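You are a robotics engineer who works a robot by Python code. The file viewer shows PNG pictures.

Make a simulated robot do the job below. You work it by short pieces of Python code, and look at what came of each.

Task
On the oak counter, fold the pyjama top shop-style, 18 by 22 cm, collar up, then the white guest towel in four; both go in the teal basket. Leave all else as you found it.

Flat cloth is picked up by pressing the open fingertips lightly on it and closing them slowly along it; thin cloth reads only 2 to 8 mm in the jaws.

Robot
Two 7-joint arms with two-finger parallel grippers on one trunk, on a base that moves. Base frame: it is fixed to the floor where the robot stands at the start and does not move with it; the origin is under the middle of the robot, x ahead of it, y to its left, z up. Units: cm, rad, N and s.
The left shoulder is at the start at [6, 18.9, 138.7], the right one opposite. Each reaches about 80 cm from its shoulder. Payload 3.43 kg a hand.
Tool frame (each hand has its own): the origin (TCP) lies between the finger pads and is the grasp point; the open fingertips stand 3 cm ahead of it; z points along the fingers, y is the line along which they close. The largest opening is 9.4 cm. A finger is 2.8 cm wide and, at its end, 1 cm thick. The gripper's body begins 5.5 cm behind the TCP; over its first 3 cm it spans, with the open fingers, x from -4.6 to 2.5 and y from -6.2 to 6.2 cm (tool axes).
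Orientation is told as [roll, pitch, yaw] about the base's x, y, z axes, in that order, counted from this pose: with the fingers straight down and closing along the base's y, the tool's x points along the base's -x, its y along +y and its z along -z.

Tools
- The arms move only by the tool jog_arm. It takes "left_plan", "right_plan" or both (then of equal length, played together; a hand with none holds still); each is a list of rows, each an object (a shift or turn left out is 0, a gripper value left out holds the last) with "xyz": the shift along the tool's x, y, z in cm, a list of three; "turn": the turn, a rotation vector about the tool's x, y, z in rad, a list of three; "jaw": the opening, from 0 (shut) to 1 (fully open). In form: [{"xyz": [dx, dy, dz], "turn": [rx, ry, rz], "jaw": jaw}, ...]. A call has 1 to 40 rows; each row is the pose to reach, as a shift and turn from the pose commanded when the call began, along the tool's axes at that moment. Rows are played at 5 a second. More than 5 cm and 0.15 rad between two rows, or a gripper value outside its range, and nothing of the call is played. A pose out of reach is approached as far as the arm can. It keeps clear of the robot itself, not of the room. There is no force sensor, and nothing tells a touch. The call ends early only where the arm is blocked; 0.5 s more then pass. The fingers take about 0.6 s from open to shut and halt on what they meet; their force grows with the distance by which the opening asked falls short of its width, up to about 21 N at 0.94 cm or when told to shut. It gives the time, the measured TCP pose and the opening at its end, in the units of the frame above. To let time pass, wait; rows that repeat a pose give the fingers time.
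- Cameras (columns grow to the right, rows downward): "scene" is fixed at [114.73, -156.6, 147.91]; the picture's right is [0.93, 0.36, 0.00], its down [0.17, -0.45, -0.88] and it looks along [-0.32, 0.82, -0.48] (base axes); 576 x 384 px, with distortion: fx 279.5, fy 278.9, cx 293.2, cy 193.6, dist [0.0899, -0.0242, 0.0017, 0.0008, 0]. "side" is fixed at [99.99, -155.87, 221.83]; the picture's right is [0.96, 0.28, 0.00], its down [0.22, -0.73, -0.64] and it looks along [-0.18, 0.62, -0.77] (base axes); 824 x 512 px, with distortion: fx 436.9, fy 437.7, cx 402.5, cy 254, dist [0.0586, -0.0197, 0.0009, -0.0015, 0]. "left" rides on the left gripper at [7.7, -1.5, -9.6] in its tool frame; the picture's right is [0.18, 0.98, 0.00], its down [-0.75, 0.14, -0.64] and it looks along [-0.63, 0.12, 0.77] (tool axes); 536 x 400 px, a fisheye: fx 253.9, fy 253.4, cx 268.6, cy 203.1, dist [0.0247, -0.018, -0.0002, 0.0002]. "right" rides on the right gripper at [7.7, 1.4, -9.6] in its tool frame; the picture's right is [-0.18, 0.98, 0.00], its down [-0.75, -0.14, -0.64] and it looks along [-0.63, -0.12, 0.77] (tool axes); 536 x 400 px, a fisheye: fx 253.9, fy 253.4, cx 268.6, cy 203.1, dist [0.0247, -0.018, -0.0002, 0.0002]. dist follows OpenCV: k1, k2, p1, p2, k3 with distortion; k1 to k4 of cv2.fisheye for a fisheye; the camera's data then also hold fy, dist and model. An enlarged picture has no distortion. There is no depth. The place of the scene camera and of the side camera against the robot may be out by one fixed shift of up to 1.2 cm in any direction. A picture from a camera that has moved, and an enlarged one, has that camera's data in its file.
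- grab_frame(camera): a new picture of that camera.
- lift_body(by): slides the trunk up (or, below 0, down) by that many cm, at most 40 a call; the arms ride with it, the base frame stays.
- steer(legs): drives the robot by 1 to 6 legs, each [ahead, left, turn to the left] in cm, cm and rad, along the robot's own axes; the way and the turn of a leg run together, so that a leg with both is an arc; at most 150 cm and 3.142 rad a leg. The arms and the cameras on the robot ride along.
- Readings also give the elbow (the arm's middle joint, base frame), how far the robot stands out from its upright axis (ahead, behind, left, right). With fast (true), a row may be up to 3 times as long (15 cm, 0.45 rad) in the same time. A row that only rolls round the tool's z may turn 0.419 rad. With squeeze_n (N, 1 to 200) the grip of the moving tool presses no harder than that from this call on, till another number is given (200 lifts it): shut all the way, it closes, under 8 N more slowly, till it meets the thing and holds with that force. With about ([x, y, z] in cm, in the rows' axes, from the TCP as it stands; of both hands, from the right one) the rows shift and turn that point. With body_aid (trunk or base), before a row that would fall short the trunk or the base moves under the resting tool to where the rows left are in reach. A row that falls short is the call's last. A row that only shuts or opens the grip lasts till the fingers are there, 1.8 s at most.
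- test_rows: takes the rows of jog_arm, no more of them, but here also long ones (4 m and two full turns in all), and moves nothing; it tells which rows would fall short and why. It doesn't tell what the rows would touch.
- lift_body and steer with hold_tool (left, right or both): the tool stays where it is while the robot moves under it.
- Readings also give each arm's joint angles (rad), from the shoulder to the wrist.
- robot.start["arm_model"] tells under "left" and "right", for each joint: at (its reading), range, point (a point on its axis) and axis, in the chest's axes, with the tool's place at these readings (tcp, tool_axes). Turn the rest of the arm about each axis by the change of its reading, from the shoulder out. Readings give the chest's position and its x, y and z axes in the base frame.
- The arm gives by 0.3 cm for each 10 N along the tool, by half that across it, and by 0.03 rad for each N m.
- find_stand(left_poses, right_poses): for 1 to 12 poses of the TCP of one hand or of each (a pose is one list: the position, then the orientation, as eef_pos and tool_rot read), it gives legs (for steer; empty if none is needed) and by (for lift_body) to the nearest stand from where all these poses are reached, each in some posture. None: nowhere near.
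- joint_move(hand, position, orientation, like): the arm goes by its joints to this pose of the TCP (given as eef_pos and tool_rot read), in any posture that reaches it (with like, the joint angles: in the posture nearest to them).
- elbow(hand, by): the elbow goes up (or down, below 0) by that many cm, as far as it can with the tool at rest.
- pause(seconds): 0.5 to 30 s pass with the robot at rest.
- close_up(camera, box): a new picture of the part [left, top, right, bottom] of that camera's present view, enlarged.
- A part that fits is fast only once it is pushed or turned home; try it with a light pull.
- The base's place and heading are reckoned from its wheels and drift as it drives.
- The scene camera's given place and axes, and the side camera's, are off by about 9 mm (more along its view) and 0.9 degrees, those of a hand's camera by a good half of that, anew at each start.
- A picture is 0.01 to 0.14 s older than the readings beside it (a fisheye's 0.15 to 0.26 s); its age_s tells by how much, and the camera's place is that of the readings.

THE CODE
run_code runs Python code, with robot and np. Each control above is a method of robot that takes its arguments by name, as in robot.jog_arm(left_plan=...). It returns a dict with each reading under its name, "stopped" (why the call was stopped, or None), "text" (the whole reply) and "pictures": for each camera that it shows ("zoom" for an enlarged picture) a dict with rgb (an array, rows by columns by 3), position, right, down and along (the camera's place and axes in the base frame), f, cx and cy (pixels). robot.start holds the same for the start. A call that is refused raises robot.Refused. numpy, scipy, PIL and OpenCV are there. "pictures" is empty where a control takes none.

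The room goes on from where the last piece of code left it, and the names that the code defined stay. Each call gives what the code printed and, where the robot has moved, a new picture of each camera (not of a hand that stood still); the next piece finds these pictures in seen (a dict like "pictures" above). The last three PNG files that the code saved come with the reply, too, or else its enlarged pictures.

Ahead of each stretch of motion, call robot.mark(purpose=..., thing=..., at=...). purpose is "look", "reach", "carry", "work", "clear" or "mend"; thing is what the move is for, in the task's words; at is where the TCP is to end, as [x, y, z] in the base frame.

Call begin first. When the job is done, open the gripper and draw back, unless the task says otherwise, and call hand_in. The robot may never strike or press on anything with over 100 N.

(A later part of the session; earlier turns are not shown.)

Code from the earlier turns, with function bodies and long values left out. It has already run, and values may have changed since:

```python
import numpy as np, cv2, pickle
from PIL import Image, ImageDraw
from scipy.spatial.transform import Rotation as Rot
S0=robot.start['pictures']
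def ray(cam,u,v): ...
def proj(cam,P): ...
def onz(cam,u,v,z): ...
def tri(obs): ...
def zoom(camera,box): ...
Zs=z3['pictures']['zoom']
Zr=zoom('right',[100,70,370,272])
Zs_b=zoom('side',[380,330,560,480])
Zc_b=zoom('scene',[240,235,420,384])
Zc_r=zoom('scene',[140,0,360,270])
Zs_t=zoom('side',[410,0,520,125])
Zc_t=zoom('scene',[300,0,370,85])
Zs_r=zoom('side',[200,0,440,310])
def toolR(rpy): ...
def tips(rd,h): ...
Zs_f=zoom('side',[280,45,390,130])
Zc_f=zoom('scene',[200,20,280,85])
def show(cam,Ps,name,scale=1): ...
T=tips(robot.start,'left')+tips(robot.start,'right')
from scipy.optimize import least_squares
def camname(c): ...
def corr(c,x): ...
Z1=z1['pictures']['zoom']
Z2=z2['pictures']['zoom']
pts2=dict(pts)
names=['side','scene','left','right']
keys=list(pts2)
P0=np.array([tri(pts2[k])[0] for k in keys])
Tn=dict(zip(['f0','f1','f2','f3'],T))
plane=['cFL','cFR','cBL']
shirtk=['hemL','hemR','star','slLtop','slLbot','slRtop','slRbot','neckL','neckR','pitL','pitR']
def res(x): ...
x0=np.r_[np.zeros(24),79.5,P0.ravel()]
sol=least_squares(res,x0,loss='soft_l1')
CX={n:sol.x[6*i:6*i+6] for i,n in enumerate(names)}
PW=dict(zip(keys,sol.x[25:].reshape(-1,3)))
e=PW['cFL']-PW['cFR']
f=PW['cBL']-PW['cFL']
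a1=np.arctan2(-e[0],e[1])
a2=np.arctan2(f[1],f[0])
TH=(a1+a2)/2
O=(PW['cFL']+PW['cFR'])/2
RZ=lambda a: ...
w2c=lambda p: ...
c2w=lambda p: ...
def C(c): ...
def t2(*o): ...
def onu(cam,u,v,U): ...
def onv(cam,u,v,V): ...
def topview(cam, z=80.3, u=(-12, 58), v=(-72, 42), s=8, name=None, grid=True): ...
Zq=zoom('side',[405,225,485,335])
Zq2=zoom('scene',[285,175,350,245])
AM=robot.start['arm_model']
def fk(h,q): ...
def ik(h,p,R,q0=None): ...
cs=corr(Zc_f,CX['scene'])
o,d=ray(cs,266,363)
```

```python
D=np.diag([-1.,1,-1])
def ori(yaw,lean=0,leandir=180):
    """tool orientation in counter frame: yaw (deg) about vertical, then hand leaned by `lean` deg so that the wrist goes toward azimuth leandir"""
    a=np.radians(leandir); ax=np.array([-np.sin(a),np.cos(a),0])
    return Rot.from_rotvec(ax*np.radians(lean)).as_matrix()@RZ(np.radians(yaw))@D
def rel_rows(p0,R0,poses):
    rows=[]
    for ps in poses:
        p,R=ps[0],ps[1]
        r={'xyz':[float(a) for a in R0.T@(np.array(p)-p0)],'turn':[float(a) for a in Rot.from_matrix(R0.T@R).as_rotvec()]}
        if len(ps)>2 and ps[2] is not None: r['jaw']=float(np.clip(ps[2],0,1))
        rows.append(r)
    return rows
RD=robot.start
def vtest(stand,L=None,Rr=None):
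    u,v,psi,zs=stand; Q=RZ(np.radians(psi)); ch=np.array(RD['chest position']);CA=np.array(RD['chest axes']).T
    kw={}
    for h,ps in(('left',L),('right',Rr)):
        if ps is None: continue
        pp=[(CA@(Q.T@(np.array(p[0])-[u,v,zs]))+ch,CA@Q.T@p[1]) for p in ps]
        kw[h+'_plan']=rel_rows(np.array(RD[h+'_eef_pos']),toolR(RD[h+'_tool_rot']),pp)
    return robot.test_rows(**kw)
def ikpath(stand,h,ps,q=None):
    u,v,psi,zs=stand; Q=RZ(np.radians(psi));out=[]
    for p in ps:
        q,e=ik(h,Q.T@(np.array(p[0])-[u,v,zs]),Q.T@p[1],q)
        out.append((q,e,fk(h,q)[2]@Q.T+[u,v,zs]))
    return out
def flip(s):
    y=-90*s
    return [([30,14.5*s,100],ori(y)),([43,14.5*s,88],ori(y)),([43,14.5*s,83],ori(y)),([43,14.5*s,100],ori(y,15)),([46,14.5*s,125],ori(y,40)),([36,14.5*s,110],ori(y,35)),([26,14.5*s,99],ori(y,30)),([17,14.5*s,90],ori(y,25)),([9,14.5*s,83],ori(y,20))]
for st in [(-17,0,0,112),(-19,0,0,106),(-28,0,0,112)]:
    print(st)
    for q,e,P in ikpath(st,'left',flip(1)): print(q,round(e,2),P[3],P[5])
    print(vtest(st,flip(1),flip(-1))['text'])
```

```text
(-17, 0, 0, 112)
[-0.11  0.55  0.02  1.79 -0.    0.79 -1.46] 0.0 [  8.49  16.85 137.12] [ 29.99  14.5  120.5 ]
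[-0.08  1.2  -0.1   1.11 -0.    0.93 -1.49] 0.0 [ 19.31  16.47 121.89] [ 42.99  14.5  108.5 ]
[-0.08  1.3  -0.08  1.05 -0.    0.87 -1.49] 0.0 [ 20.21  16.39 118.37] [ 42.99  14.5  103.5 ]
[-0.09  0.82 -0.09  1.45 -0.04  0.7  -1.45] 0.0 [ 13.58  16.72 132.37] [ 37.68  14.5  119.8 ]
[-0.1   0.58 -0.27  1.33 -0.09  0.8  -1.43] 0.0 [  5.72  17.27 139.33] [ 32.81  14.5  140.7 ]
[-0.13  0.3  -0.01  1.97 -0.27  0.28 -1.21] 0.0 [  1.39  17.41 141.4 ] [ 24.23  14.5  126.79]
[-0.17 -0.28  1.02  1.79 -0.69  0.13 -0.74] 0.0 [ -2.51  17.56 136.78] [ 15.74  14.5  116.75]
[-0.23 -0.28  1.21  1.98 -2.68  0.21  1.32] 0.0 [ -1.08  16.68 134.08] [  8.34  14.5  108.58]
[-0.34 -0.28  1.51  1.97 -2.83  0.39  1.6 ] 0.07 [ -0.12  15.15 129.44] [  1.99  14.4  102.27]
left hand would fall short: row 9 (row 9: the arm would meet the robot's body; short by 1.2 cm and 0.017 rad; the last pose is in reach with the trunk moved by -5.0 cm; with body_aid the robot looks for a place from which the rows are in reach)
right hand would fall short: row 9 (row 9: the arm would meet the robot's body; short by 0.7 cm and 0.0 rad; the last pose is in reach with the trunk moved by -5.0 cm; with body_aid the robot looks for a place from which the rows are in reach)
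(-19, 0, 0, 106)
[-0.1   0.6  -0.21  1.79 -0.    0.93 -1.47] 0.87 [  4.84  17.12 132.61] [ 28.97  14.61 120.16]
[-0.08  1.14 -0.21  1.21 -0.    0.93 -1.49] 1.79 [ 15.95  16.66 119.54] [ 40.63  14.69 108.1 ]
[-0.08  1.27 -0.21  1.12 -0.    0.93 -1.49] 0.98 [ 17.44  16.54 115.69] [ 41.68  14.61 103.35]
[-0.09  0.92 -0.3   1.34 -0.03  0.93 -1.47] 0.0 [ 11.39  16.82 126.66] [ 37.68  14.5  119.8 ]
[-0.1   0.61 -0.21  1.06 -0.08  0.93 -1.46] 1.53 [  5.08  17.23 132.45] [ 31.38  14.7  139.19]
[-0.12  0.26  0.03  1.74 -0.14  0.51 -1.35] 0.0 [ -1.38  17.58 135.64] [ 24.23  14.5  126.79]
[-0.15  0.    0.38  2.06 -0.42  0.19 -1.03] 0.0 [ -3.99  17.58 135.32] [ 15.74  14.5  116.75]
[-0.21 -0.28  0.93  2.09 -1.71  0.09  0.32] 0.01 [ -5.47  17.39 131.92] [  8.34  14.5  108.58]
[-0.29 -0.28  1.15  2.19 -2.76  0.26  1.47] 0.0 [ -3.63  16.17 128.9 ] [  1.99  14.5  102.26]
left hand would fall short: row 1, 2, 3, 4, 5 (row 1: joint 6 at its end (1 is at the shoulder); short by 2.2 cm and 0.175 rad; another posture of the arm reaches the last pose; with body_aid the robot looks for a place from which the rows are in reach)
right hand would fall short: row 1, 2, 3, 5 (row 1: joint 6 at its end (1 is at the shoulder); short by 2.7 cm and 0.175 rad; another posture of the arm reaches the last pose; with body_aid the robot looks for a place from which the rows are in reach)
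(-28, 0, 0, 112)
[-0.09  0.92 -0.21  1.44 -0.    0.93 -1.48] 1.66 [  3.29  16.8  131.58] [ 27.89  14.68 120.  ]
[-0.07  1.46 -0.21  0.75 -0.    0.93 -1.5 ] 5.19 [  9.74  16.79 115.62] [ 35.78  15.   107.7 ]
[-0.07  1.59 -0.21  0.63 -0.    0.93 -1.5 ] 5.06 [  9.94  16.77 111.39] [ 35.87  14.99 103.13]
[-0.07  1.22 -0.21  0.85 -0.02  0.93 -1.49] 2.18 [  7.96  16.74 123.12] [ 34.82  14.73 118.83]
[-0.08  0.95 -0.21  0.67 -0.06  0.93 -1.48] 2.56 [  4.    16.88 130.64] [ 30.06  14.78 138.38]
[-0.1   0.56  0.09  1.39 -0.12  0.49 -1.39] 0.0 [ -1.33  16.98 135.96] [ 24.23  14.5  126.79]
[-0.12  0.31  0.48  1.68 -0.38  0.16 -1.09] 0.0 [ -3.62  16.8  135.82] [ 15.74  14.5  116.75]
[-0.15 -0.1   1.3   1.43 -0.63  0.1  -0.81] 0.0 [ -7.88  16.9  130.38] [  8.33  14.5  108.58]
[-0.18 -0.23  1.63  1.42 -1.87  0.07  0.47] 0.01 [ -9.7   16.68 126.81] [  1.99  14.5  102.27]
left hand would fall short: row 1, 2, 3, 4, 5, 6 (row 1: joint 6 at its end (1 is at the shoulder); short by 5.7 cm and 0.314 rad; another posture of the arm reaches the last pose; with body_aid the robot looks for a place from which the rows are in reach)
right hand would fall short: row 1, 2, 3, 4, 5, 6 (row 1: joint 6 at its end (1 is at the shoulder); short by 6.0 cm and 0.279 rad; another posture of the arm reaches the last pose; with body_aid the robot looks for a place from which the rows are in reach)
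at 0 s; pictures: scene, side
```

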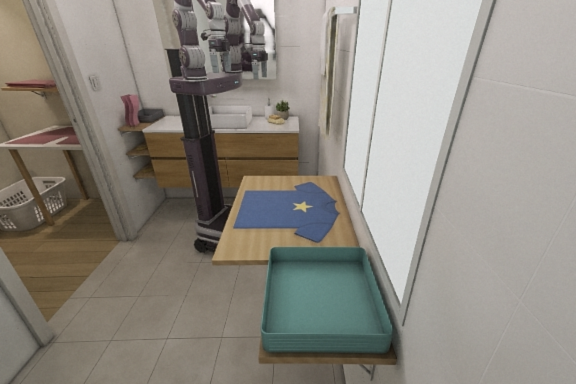

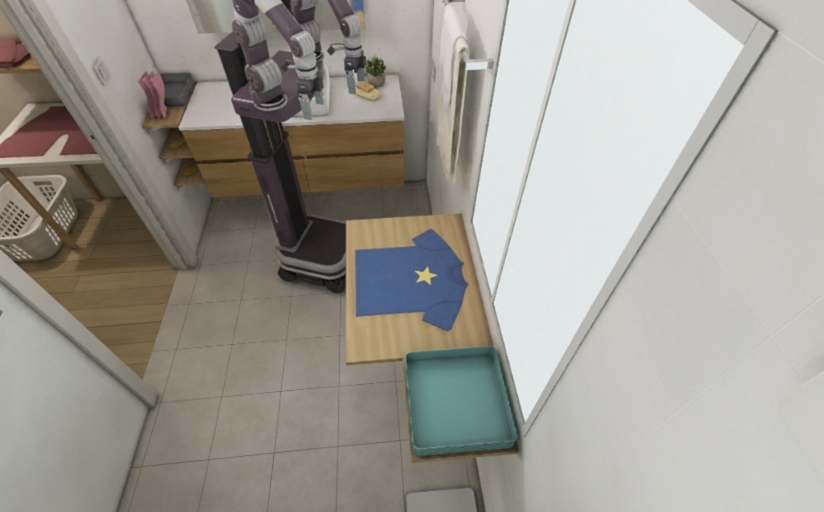

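```python
st=(-16.5,0,0,117.6)
for q,e,P in ikpath(st,'left',flip(1)[:5]): print(q,round(e,2))
def leg_to(rd,target_xy,target_h):
    x,y,h=rd['robot x, y, heading']; d=(RZ(h).T@np.array([target_xy[0]-x,target_xy[1]-y,0]))[:2]; th=(target_h-h+np.pi)%(2*np.pi)-np.pi
    if abs(th)<1e-4: return [float(d[0]),float(d[1]),0.0]
    V=np.array([[np.sin(th),-(1-np.cos(th))],[1-np.cos(th),np.sin(th)]])/th
    w=np.linalg.solve(V,d); return [float(w[0]),float(w[1]),float(th)]
def brief(rd):
    print('t',rd['clock'],'stopped',rd['stopped'],'base',rd['robot x, y, heading'],'chest z',rd['chest position'][2])
    for h in('left','right'):
        print(' ',h,w2c(rd[h+'_eef_pos']),'rot',np.array(rd[h+'_tool_rot']).round(3).tolist(),'w',rd[h+'_grip_width'],'q',np.array(rd[h+'_joint angles']))
tgt=c2w([-16.5,0,0]); lg=leg_to(RD,tgt,TH); print(tgt,TH,lg)
robot.mark(purpose='reach',thing='pyjama top',at=[float(a) for a in c2w([42,14.5,83])])
RD=robot.steer(legs=[lg]); brief(RD)
RD=robot.lift_body(by=-21); brief(RD)
print(RD['text'])
```

```text
[-0.11  0.62  0.08  1.81 -0.    0.63 -1.46] 0.0
[-0.08  1.29 -0.06  1.07 -0.    0.84 -1.49] 0.0
[-0.08  1.42 -0.06  0.98 -0.    0.8  -1.49] 0.0
[-0.09  0.87 -0.02  1.47 -0.05  0.56 -1.44] 0.0
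[-0.1   0.53 -0.18  1.51 -0.12  0.59 -1.39] 0.0
[ 33.   -67.47   0.  ] 0.35723986002030905 [20.70812390453159, -72.63005182418193, 0.35923986002030883]
t 4.7 stopped None base [33.66, -68.41, 0.363] chest z 138.62
  left [ 18.8   -0.38 131.32] rot [0.012, 0.0, 0.363] w 9.41 q [-0.56  0.28  0.02  2.04 -0.01  0.81  0.57]
  right [ 13.76 -29.53 136.29] rot [0.009, -0.004, 0.36] w 9.41 q [ 0.39 -0.07  0.04  2.25  0.01  0.92 -0.39]
t 7.8 stopped None base [33.66, -68.41, 0.363] chest z 117.68
  left [ 18.75  -0.28 110.41] rot [0.012, 0.0, 0.363] w 9.41 q [-0.56  0.28  0.01  2.04 -0.01  0.81  0.57]
  right [ 13.79 -29.42 115.38] rot [0.009, -0.004, 0.36] w 9.41 q [ 0.39 -0.07  0.04  2.25  0.01  0.92 -0.39]
clock: 7.8
left_eef_pos: [66.12, -55.41, 110.41]
left_tool_rot: [0.012, 0.0, 0.363]
left_grip_width: 9.41
left_joint angles: [-0.565, 0.279, 0.014, 2.039, -0.012, 0.813, 0.572]
left_elbow: [44.6, -51.21, 147.19]
right_eef_pos: [71.66, -84.45, 115.38]
right_tool_rot: [0.009, -0.004, 0.36]
right_grip_width: 9.41
right_joint angles: [0.386, -0.07, 0.042, 2.248, 0.01, 0.922, -0.387]
right_elbow: [47.89, -84.09, 149.49]
trunk travel left (down, up): [-74.9, 24.1]
robot x, y, heading: [33.66, -68.41, 0.363]
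stands out: [40.0, 26.0, 28.0, 35.0]
chest position: [33.73, -68.61, 117.68]
chest axes: [[0.9343, 0.3565, -0.0008], [-0.3565, 0.9343, 0.0007], [0.001, -0.0004, 1.0]]
at 8 s; pictures: scene, right, left, side
```

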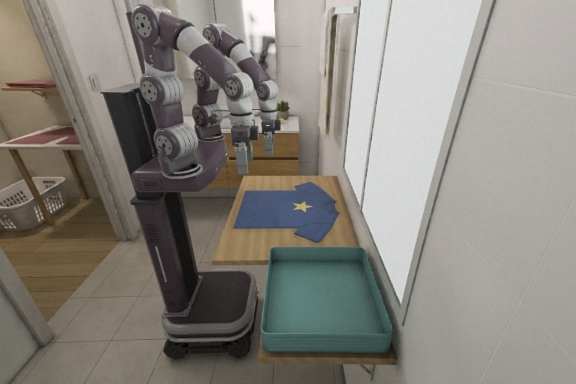

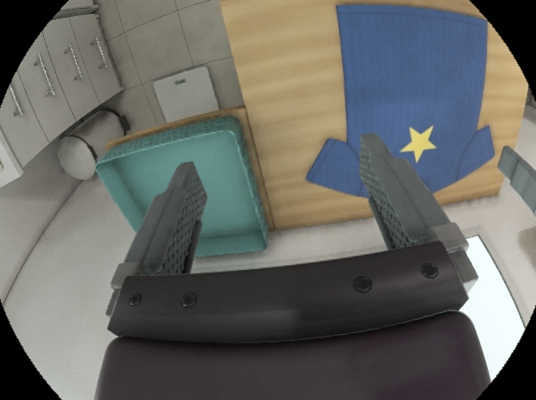

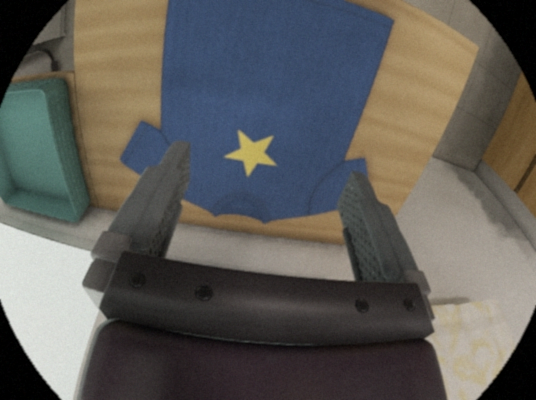

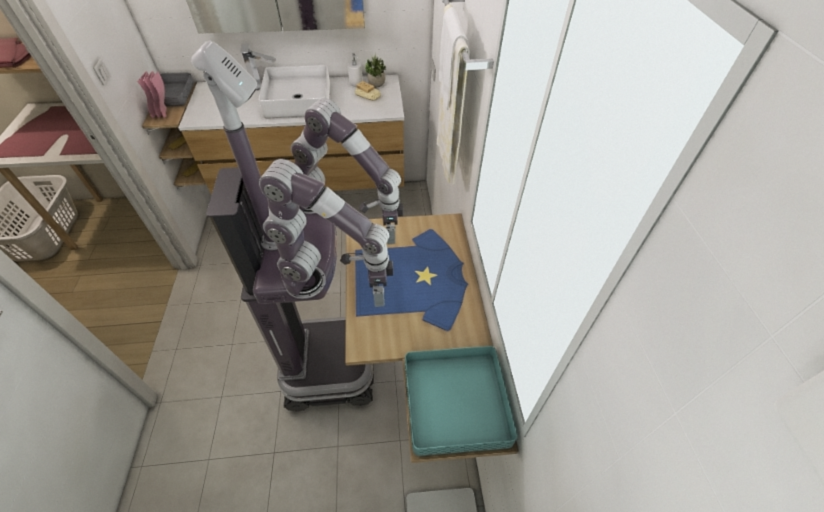

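```python
S1={k:dict(v) for k,v in seen.items()}; RD1=RD
def up(cam,name,s=2,box=None):
    im=Image.fromarray(cam['rgb'])
    if box: im=im.crop(box)
    im.resize((im.width*s,im.height*s),Image.BICUBIC).save(name)
Zr1=zoom('right',[215,0,536,250]);Zl1=zoom('left',[80,0,490,270])
Zs1=zoom('side',[340,195,470,320])
```

```text
at 8 s; pictures: 027_zoom.png, 028_zoom.png, 029_zoom.png
```

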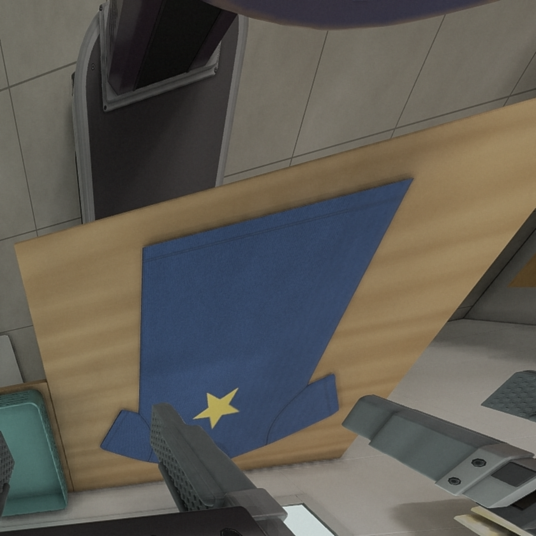

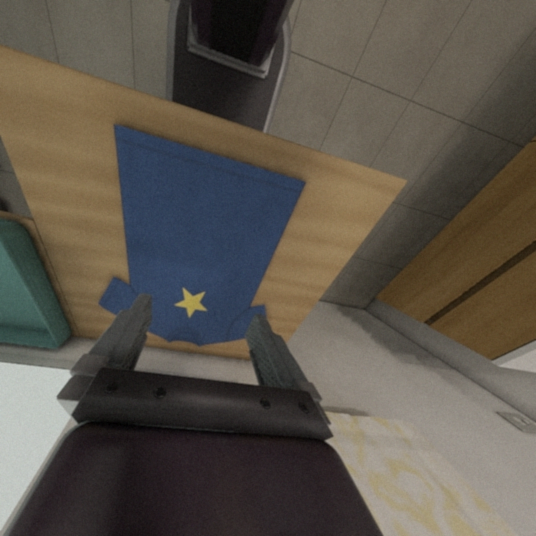

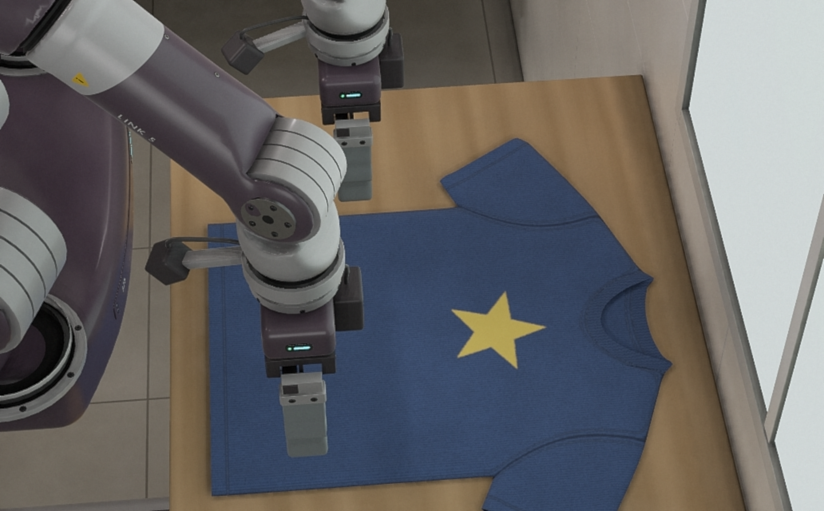

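```python
Zc1=zoom('scene',[215,115,305,180])
T1=tips(RD,'left')+tips(RD,'right')
print(proj(corr(Zs1,CX['side']),T1),proj(corr(Zc1,CX['scene']),T1))
for k in ['hemL','hemR','star','slLtop','slLbot','slRtop','slRbot','neckL','neckR','pitL','pitR','cFL','cBL']:
    print(k,proj(Zr1,PW[k])[0],proj(Zl1,PW[k])[0])
```

```text
[[356.53 201.34]
 [348.48 113.01]
 [311.49 460.52]
 [304.7  345.17]] [[341.46 240.66]
 [351.91 187.32]
 [191.68 356.51]
 [220.68 276.05]]
hemL [406.31 178.21] [307.29 176.7 ]
hemR [140.05 246.72] [113.55 119.73]
star [214.82 407.87] [192.77 301.06]
slLtop [333.16 409.83] [269.15 328.9 ]
slLbot [328.36 373.22] [265.43 301.86]
slRtop [ 98.7  447.85] [ 99.49 304.17]
slRbot [120.46 408.69] [114.77 274.74]
neckL [220.96 461.95] [200.81 344.74]
neckR [177.54 468.15] [169.27 340.72]
pitL [302.77 383.52] [250.9  303.67]
pitR [136.13 412.33] [129.83 283.06]
cFL [628.31  71.02] [409.91 173.82]
cBL [335.35 455.99] [271.85 360.66]
at 8 s; pictures: 030_zoom.png
```

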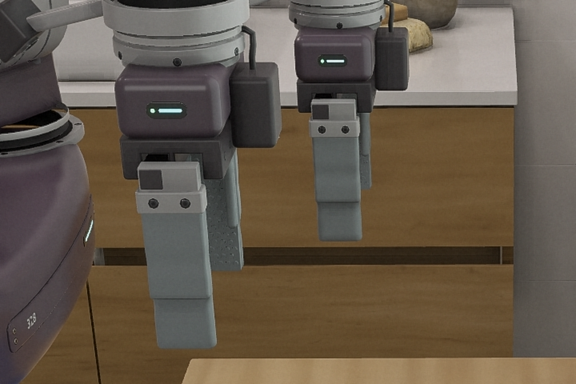

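```python
# general fit: observations (camdata, camname, stand index, u, v, sigma)
OBS={}
def add(k,c,n,s,u,v,sg=1.2): OBS.setdefault(k,[]).append((c,n,s,u,v,sg))
for k,o in pts2.items():
    for c,u,v in o: add(k,c,camname(c),0,u,v)
for k,(u,v) in dict(hemL=(412,177),hemR=(143,245),star=(217,407),slLtop=(339,409),slLbot=(334,373),slRtop=(100,447),slRbot=(122,409),pitL=(308,383),cFR=(15,245),cBL=(341,456)).items(): add(k,Zr1,'right',1,u,v,1.0)
for k,(u,v) in dict(hemL=(305,182),hemR=(114,124),star=(191,303),slRtop=(99,304),slRbot=(115,277),slLbot=(265,305),neckL=(199,346),neckR=(168,342),pitR=(130,285),cFL=(406,180)).items(): add(k,Zl1,'left',1,u,v,1.0)
def tp(rd,h,sy,outer):
    R=toolR(rd[h+'_tool_rot']);w=rd[h+'_grip_width']
    return np.array(rd[h+'_eef_pos'])+R@np.array([0,sy*(w/2+(1.0 if outer else 0)),3])
ANCH={'f0':(tp(robot.start,'left',-1,1),0),'f1':(tp(robot.start,'left',1,0),0),'f2':(tp(robot.start,'right',-1,1),0),'f3':(tp(robot.start,'right',1,0),0),
      'g0':(tp(RD1,'left',-1,1),1),'g2':(tp(RD1,'right',-1,1),1),'g3':(tp(RD1,'right',1,0),1)}
add('g0',Zs1,'side',1,355,200);add('g2',Zs1,'side',1,308,456)
add('g0',Zc1,'scene',1,340,240);add('g2',Zc1,'scene',1,187,347);add('g3',Zc1,'scene',1,228,270)
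def stT(s): # stand params (ox,oy,th): counter = RZ(-th)(p-o)
    return RZ(s[2]),np.array([s[0],s[1],0])
def camC(c,n,cx,s):
    A=np.stack([c['right'],c['down'],c['along']],1).astype(float)
    d=dict(c);Q,o=stT(s)
    A2=Q.T@A@Rot.from_rotvec(cx[3:]).as_matrix()
    d['position']=Q.T@(np.array(c['position'])+A@cx[:3]-o)
    d['right'],d['down'],d['along']=A2.T
    return d
def fit(nst,init=None):
    keys=list(OBS)
    P0=np.array([ (init['P'][k] if init and k in init['P'] else (w2c(PW[k]) if k in PW else w2c(ANCH[k][0]))) for k in keys])
    x0=np.r_[np.zeros(24),80,np.tile([O[0],O[1],TH],nst),P0.ravel()]
    def res(x):
        cx={n:x[6*i:6*i+6] for i,n in enumerate(names)};zt=x[24];ST=x[25:25+3*nst].reshape(-1,3);P=dict(zip(keys,x[25+3*nst:].reshape(-1,3)));r=[]
        for n in names:
            s=(0.8,0.012) if n in('side','scene') else (0.4,0.008)
            r+=list(cx[n][:3]/s[0])+list(cx[n][3:]/s[1])
        cache={}
        for k in keys:
            p=P[k]
            for c,n,s,u,v,sg in OBS[k]:
                if id(c) not in cache: cache[id(c)]=camC(c,n,cx[n],ST[0 if n in('side','scene') else s])
                r+=list((proj(cache[id(c)],p)[0]-[u,v])/sg)
            if k in ANCH:
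                Q,o=stT(ST[ANCH[k][1]]);r+=list((p-Q.T@(ANCH[k][0]-o))/0.3)
            if k in plane: r.append((p[2]-zt)/0.05)
            if k in shirtk: r.append((p[2]-zt-0.4)/0.2)
            if k=='t1': r.append(p[2]/0.3)
        r+=[P['cFL'][0]/.05,P['cFR'][0]/.05,(P['cFL'][1]+P['cFR'][1])/.05,(P['cFL'][1]-P['cBL'][1])/.1]
        return np.array(r)
    s=least_squares(res,x0,loss='soft_l1',x_scale='jac');x=s.x
    return dict(cx={n:x[6*i:6*i+6] for i,n in enumerate(names)},zt=x[24],ST=x[25:25+3*nst].reshape(-1,3),P=dict(zip(keys,x[25+3*nst:].reshape(-1,3))),rms=np.sqrt(np.mean(s.fun**2)))
F=fit(2)
print(F['zt'],F['rms'],F['ST'].round(4).tolist())
for n in names: print(n,F['cx'][n][:3],np.degrees(F['cx'][n][3:]))
for k in plane+shirtk: print(k,F['P'][k])
for k in ANCH:
    Q,o=stT(F['ST'][ANCH[k][1]]);print(k,F['P'][k]-Q.T@(ANCH[k][0]-o))
```

```text
79.88786933142399 0.5072585100832782 [[48.4421, -61.9684, 0.3612], [48.8078, -62.2811, 0.3643]]
side [ 0.1   0.8  -0.11] [ 0.23 -0.09  0.61]
scene [-0.24  0.09  2.24] [0.18 0.33 0.42]
left [ 0.03 -0.22 -0.16] [ 0.46 -0.13 -0.78]
right [-0.51  0.18  0.08] [-0.05 -0.42 -0.34]
cFL [-0.01 34.93 79.88]
cFR [  0.01 -34.93  79.88]
cBL [52.73 34.87 79.89]
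hemL [ 3.9  16.6  80.27]
hemR [  3.74 -16.64  80.25]
star [32.16 -0.12 80.4 ]
slLtop [37.61 25.96 80.41]
slLbot [28.68 20.33 80.56]
slRtop [ 37.89 -26.01  80.3 ]
slRbot [ 28.51 -20.31  80.38]
neckL [48.67  5.27 80.27]
neckR [48.64 -5.75 80.31]
pitL [30.07 16.6  80.24]
pitR [ 30.07 -16.84  80.21]
f0 [-0.01 -0.16 -0.12]
f1 [ 0.02  0.08 -0.2 ]
f2 [-0.02  0.06  0.16]
f3 [0.   0.04 0.07]
g0 [-0.07  0.03 -0.1 ]
g2 [-0.07  0.05  0.26]
g3 [0.5  0.09 0.11]
at 8 s; pictures: none, as the robot has not moved
```

```python
from scipy.interpolate import PchipInterpolator
from scipy.spatial.transform import Slerp
STc=F['ST'][1].copy(); ZT=79.9
def w2c(p): Q,o=stT(STc); return (np.array(p)-o)@Q
def c2w(p): Q,o=stT(STc); return np.array(p)@Q.T+o
def meas(h,rd=None):
    rd=rd or RD; return w2c(rd[h+'_eef_pos']),RZ(-STc[2])@toolR(rd[h+'_tool_rot'])
def CAM(c,n): return camC(c,n,F['cx'][n],F['ST'][0] if n in('side','scene') else STc)
CMD={};JAW={'left':1.0,'right':1.0}
def sync(hs=('left','right')):
    for h in hs: CMD[h]=(np.array(RD[h+'_eef_pos']),toolR(RD[h+'_tool_rot']))
sync()
def cmd(h): return w2c(CMD[h][0]),RZ(-STc[2])@CMD[h][1]
def path(h,wps,ns,ease=True):
    """wps: (pos,R,jaw or None); ns: rows for each leg. Smooth through the waypoints."""
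    p0,R0=cmd(h);P=[p0];Rs=[R0];J=[JAW[h]]
    for w in wps:
        P.append(np.array(w[0],float));Rs.append(w[1] if w[1] is not None else Rs[-1]);J.append(J[-1] if len(w)<3 or w[2] is None else w[2])
    t=np.r_[0,np.cumsum(ns)].astype(float);N=int(t[-1]);tt=np.arange(1,N+1.)
    if ease:
        from scipy.interpolate import CubicHermiteSpline
        dv=PchipInterpolator(t,np.array(P)).derivative()(t);dv[0]*=0.4;dv[-1]*=0.3
        pp=CubicHermiteSpline(t,np.array(P),dv)(tt)
    else: pp=np.stack([np.interp(tt,t,np.array(P)[:,i]) for i in range(3)],1)
    rr=Slerp(t,Rot.from_matrix(np.array(Rs)))(tt).as_matrix();jj=np.interp(tt,t,J)
    return [(a,b,c) for a,b,c in zip(pp,rr,jj)]
def mkrows(L,Rr):
    kw={}
    for h,ps in(('left',L),('right',Rr)):
        if ps is None: continue
        p0,R0=cmd(h);kw[h+'_plan']=rel_rows(p0,R0,ps)
    return kw
def steps(ps,h):
    p0,R0=cmd(h);P=np.array([p0]+[p[0] for p in ps]);Rs=[R0]+[p[1] for p in ps]
    return round(float(np.linalg.norm(np.diff(P,axis=0),axis=1).max()),2),round(max(Rot.from_matrix(a.T@b).magnitude() for a,b in zip(Rs,Rs[1:])),3)
def test(L=None,Rr=None):
    for h,ps in(('left',L),('right',Rr)):
        if ps is not None: print(h,len(ps),'rows, max step',steps(ps,h))
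    r=robot.test_rows(**mkrows(L,Rr));print(r['text']);return 'fall short' not in r['text']
def status():
    print('t',RD['clock'],'stopped',RD['stopped'],'chest z',RD['chest position'][2])
    for h in('left','right'):
        p,R=meas(h);pc,Rc=cmd(h)
        print(' ',h,p,'err',p-pc,'rot err',Rot.from_matrix(R@Rc.T).as_rotvec().round(3).tolist(),'w',RD[h+'_grip_width'],'q',np.array(RD[h+'_joint angles']))
def go(L=None,Rr=None,**k):
    global RD
    RD=robot.jog_arm(**mkrows(L,Rr),**k)
    for h,ps in(('left',L),('right',Rr)):
        if ps is None: continue
        CMD[h]=(c2w(ps[-1][0]),RZ(STc[2])@ps[-1][1])
        if len(ps[-1])>2 and ps[-1][2] is not None: JAW[h]=ps[-1][2]
    status()
    if RD['stopped']: print(RD['text'])
    return RD
def mark(pu,th,at): robot.mark(purpose=pu,thing=th,at=[float(a) for a in c2w(at)])
print(meas('left')[0],meas('right')[0])
L=path('left',[([41.8,14.5,88],ori(-90),0.55)],[14])
Rr=path('right',[([41.8,-14.5,88],ori(90),0.55)],[14])
if test(L,Rr):
    mark('reach','pyjama top',[41.8,14.5,83]); go(L,Rr)
```

```text
[ 18.62   0.25 110.41] [ 13.46 -28.86 115.38]
left 14 rows, max step (3.33, 0.112)
right 14 rows, max step (3.96, 0.113)
every row is in reach
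t 11.8 stopped None chest z 117.67
  left [41.77 14.57 88.01] err [-0.03  0.07  0.01] rot err [-0.002, -0.0, 0.003] w 5.21 q [-0.07  1.2   0.01  1.17  0.    0.76 -1.5 ]
  right [ 41.7  -14.45  88.06] err [-0.1   0.05  0.06] rot err [-0.003, 0.002, -0.001] w 5.21 q [-0.09  1.17  0.07  1.13 -0.01  0.77 -1.47]
at 12 s; pictures: scene, right, left, side
```

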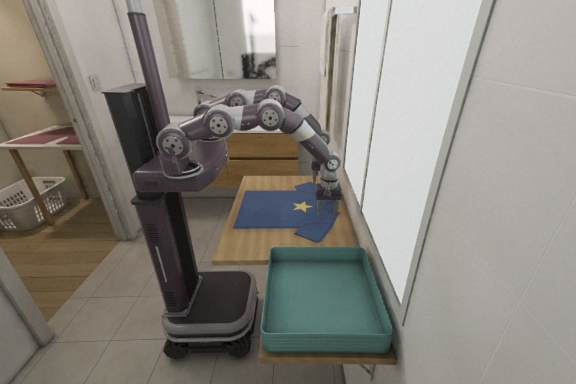

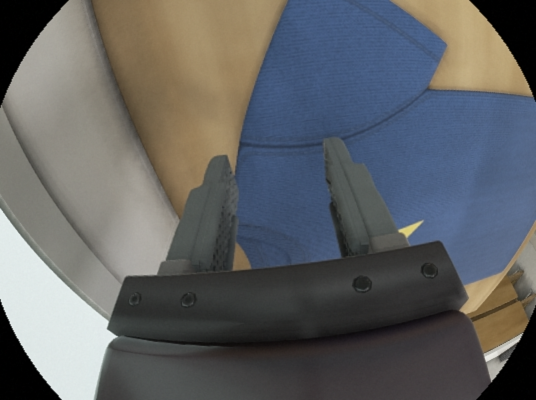

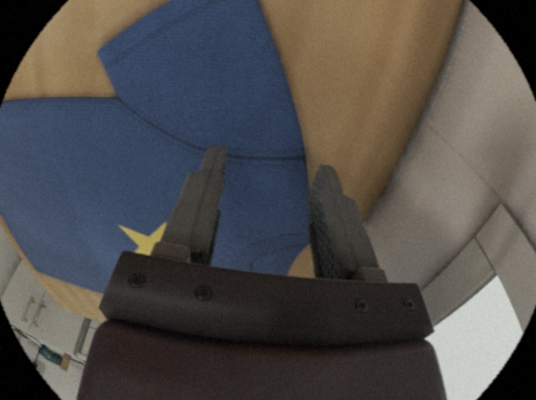

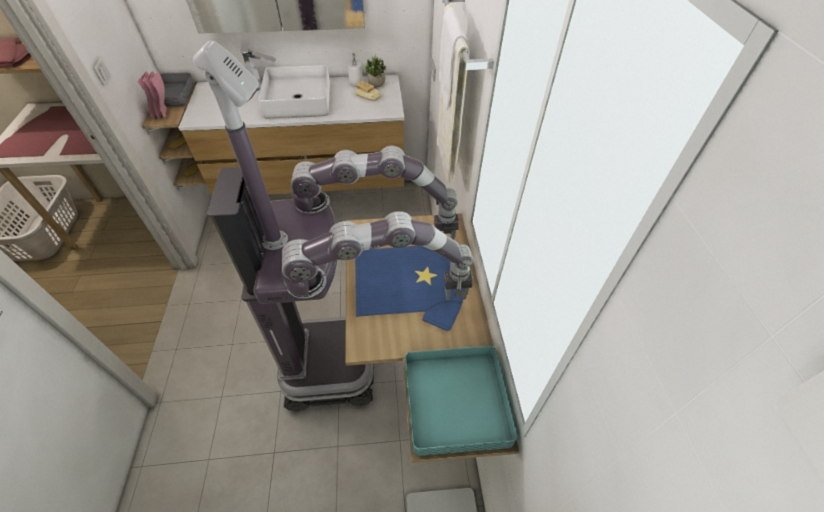

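```python
S2={k:dict(v) for k,v in seen.items()};RD2=RD
def footprint(p,R,w,z=None):
    out=[]
    for sy in(-1,1):
        q=np.array([p+R@np.array([sx*1.2,sy*(w/2+t),3]) for sx,t in[(-1,0),(1,0),(1,1),(-1,1)]])
        if z is not None:q[:,2]=z
        out.append(q)
    return out
def overlay(cam,polys,name,s=2,pts=None):
    im=Image.fromarray(cam['rgb']).convert('RGB');im=im.resize((im.width*s,im.height*s),Image.BICUBIC);d=ImageDraw.Draw(im)
    for q in polys:
        px=(proj(cam,q)+.5)*s-.5;d.line([tuple(a) for a in np.r_[px,px[:1]]],fill=(255,0,0))
    if pts is not None:
        for x,y in (proj(cam,pts)+.5)*s-.5: d.ellipse([x-3,y-3,x+3,y+3],outline=(0,255,0))
    im.save(name)
for h,nm in(('left','a.png'),('right','b.png')):
    p,R=meas(h);w=RD[h+'_grip_width']
    overlay(CAM(S2[h],h),footprint(p,R,w,80.2)+footprint(p,R,w),nm,pts=[F['P'][k] for k in shirtk])
Zc2=zoom('scene',[295,170,365,240]);
overlay(CAM(Zc2,'scene'),sum([footprint(*meas(h),RD[h+'_grip_width']) for h in('left','right')],[]),'c.png',s=2)
```

```text
at 12 s; pictures: a.png, b.png, c.png
```

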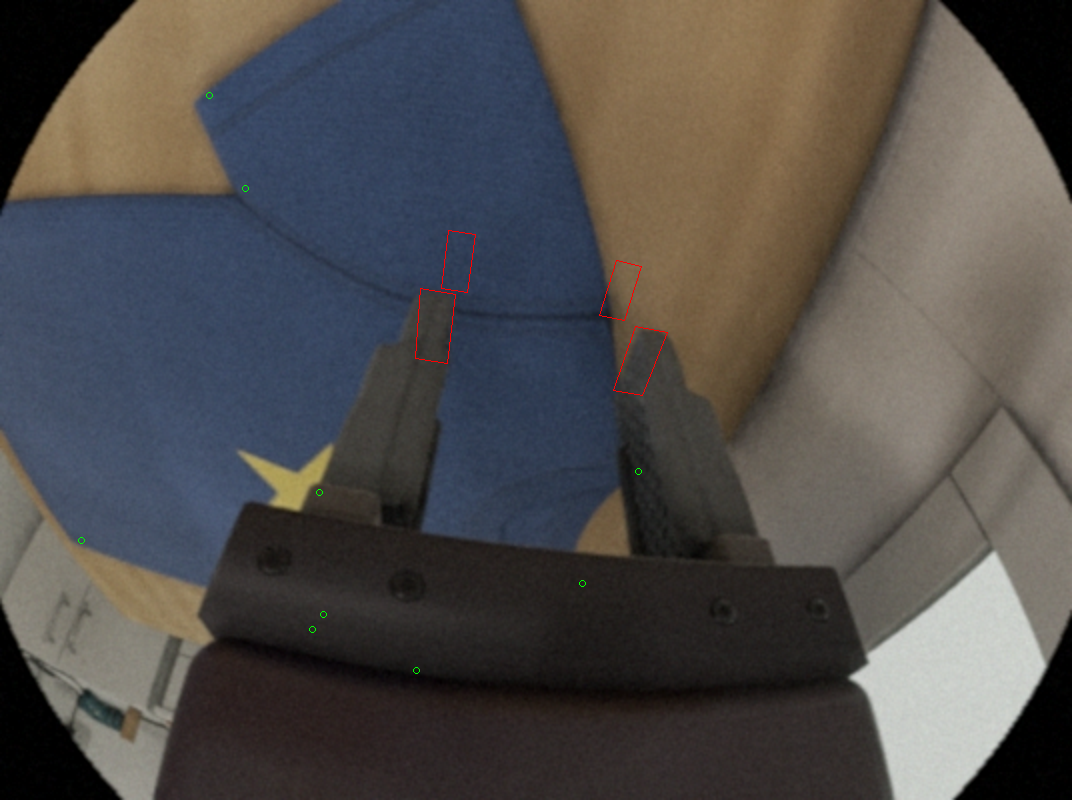

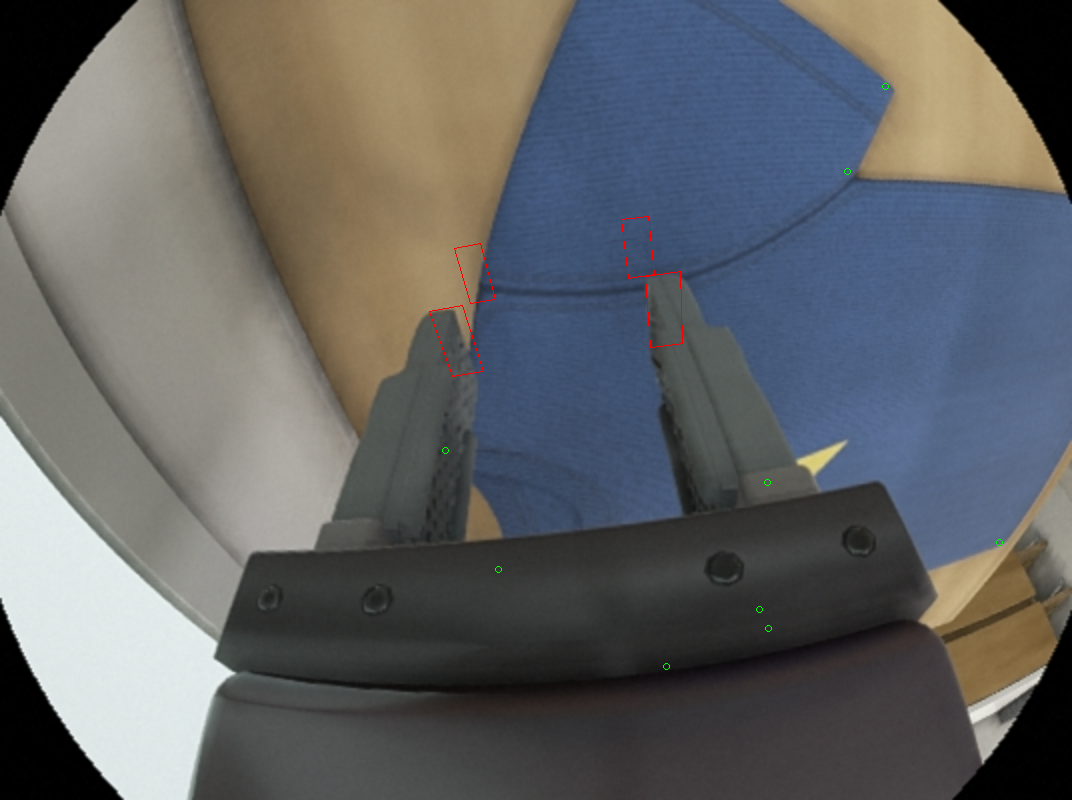

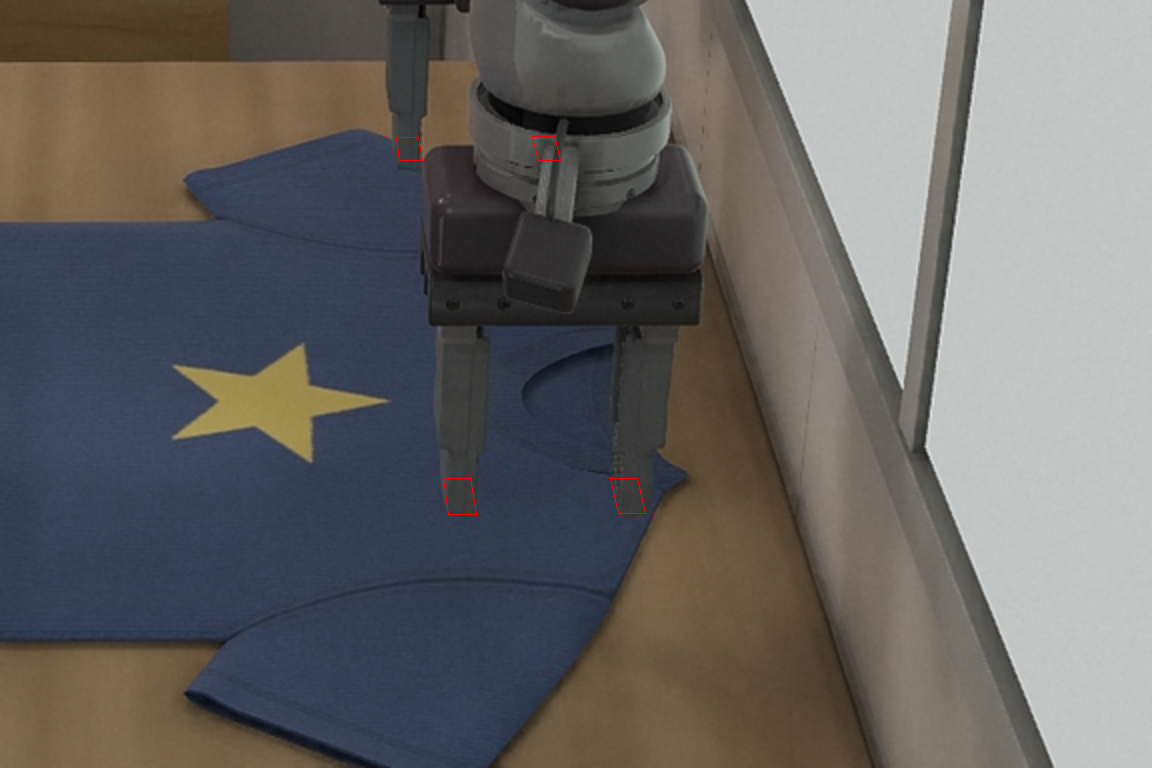

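```python
L=path('left',[([41.6,14.4,84.2],ori(-90)),([41.6,14.4,83.25],ori(-90))],[3,2])
Rr=path('right',[([41.8,-14.5,84],ori(90)),([41.8,-14.5,82.9],ori(90))],[3,2])
go(L,Rr)
Z=zoom('scene',[300,180,360,235])
```

```text
t 13.4 stopped None chest z 117.69
  left [41.63 14.42 83.7 ] err [0.03 0.02 0.45] rot err [-0.0, 0.003, 0.001] w 5.14 q [-0.08  1.31  0.02  1.08  0.    0.73 -1.49]
  right [ 41.73 -14.52  83.3 ] err [-0.07 -0.02  0.4 ] rot err [-0.002, 0.003, -0.001] w 5.21 q [-0.09  1.31  0.07  1.03 -0.    0.74 -1.48]
at 13 s; pictures: scene, right, left, side, 036_zoom.png
```

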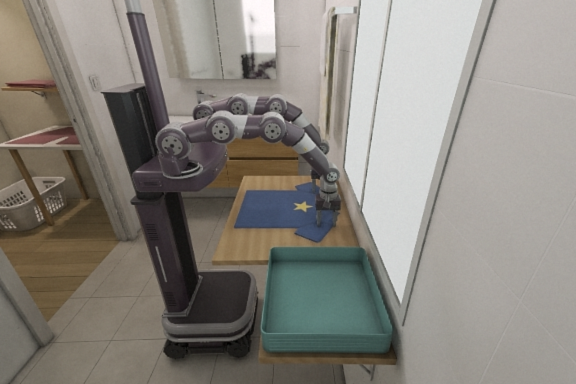

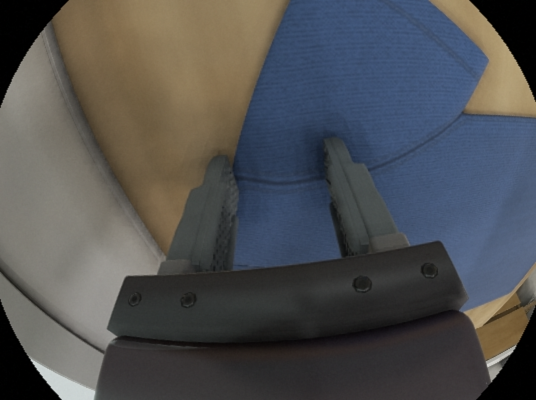

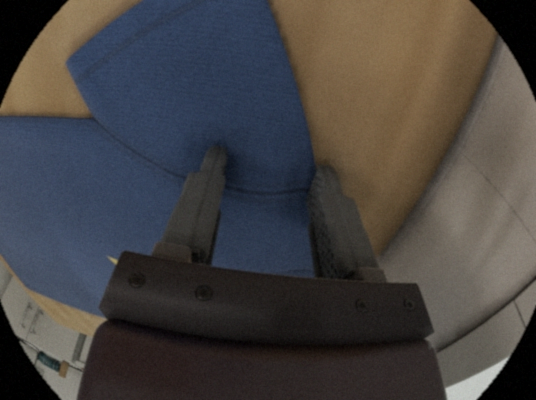

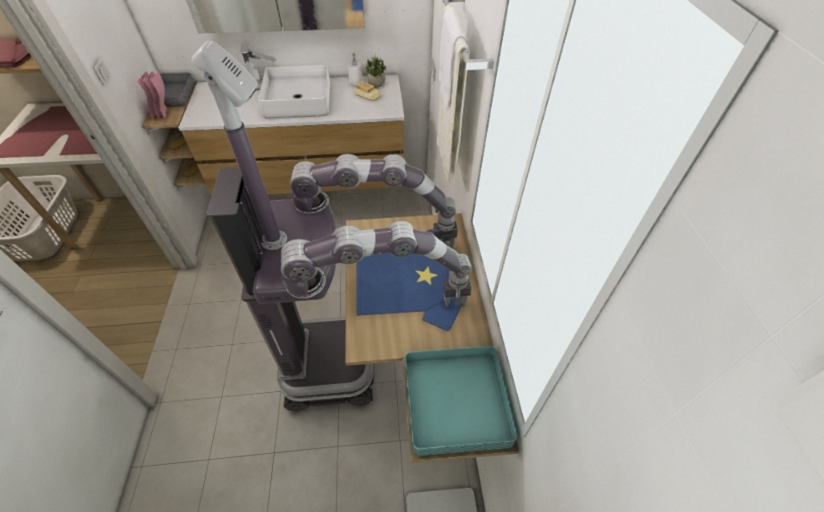

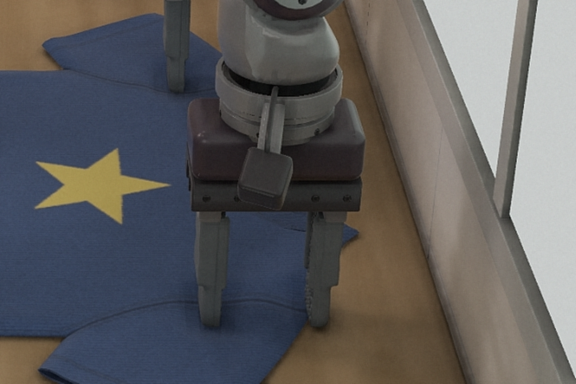

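```python
L=path('left',[([41.6,14.4,83.5],None,0.5),([41.6,14.4,83.5],None,0.0),([41.6,14.4,83.5],None,0.0)],[1,9,1],ease=False)
Rr=path('right',[([41.8,-14.5,83.1],None,0.5),([41.8,-14.5,83.1],None,0.0),([41.8,-14.5,83.1],None,0.0)],[1,9,1],ease=False)
go(L,Rr)
Z=zoom('scene',[300,180,360,235]);Z=zoom('right',[180,100,380,280]);Z=zoom('left',[170,100,370,280])
```

```text
t 22.9 stopped None chest z 117.68
  left [41.57 14.37 83.73] err [-0.03 -0.03  0.23] rot err [0.003, -0.002, -0.001] w 0.59 q [-0.08  1.3   0.03  1.09 -0.01  0.72 -1.49]
  right [ 41.72 -14.45  83.34] err [-0.08  0.05  0.24] rot err [0.003, -0.0, -0.001] w 0.66 q [-0.09  1.3   0.07  1.04  0.01  0.73 -1.48]
at 23 s; pictures: scene, right, left, side, 039_zoom.png, 040_zoom.png, 041_zoom.png
```

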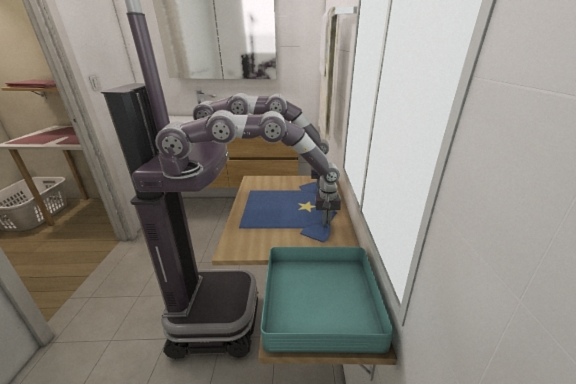

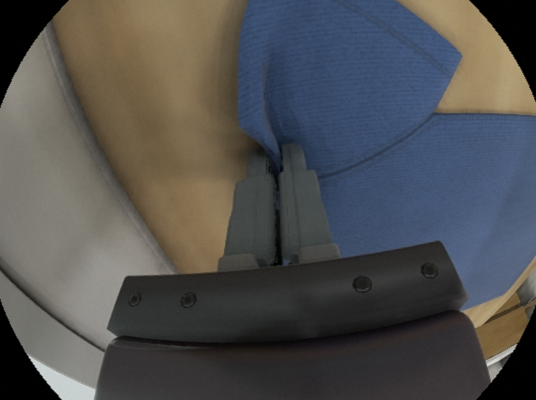

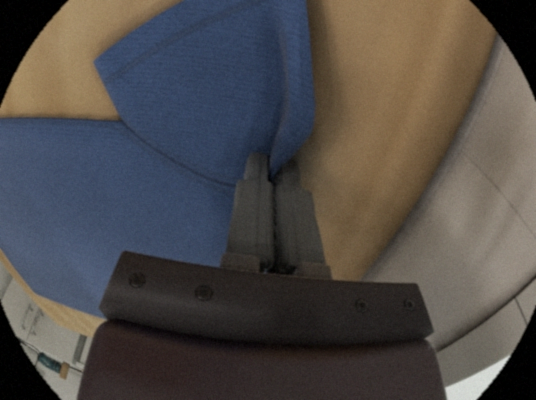

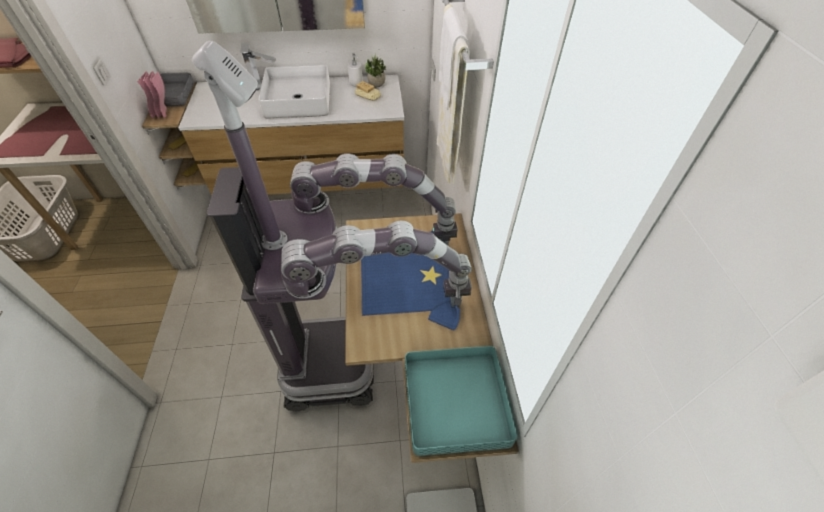

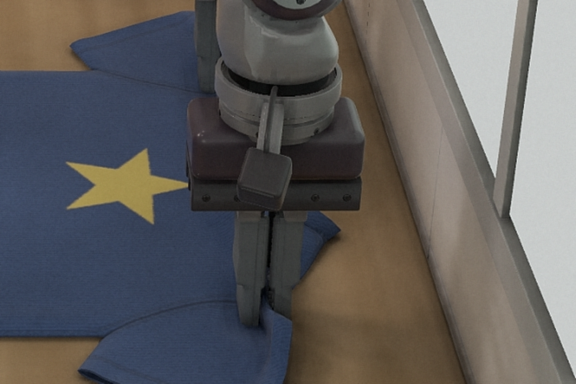

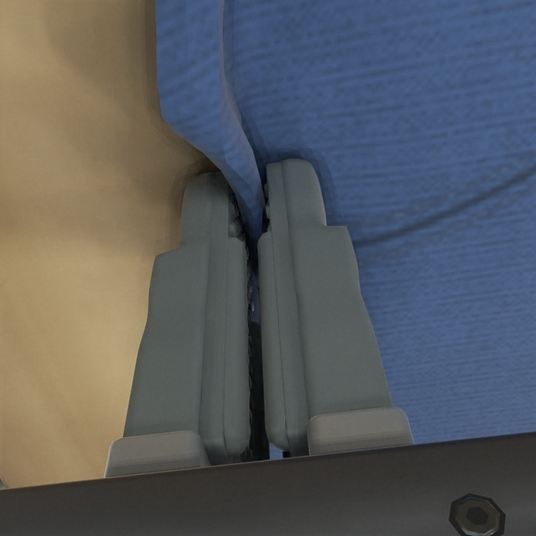

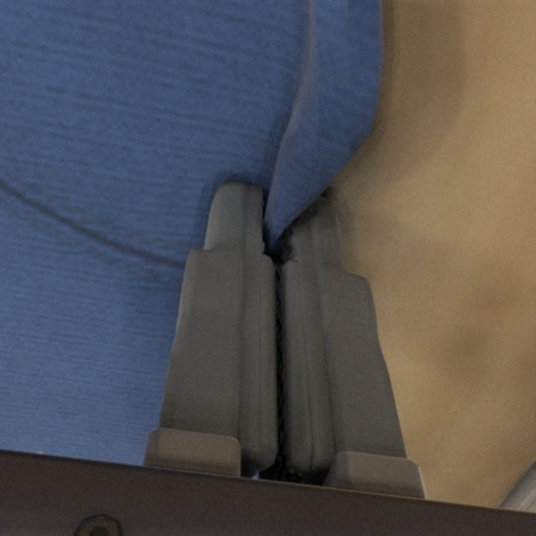

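```python
def tipp(tip,R,j=None): return (np.array(tip,float)-3*R[:,2],R,j)
def lift(s,dz): return [tipp([41.7,14.3*s,86+dz],ori(-90*s,3)),tipp([42,14.1*s,102+dz],ori(-90*s,18)),tipp([45,14.1*s,119+dz],ori(-90*s,38))]
L=path('left',lift(1,0.4),[4,8,10]);Rr=path('right',lift(-1,0),[4,8,10])
if test(L,Rr):
    mark('work','pyjama top',L[-1][0]);go(L,Rr)
Z=zoom('scene',[260,110,380,250]);Z=zoom('side',[360,170,520,340])
```

```text
left 22 rows, max step (2.11, 0.035)
right 22 rows, max step (2.11, 0.035)
every row is in reach
t 27.7 stopped None chest z 117.67
  left [ 43.1   14.15 121.74] err [-0.05  0.05 -0.02] rot err [0.002, -0.002, 0.001] w 0.38 q [-0.1   0.37  0.01  1.62 -0.14  0.49 -1.36]
  right [ 43.   -14.08 121.43] err [-0.16  0.02  0.07] rot err [0.002, 0.0, -0.001] w 0.38 q [-0.13  0.34  0.07  1.59 -0.17  0.48 -1.32]
at 28 s; pictures: scene, right, left, side, 045_zoom.png, 046_zoom.png
```

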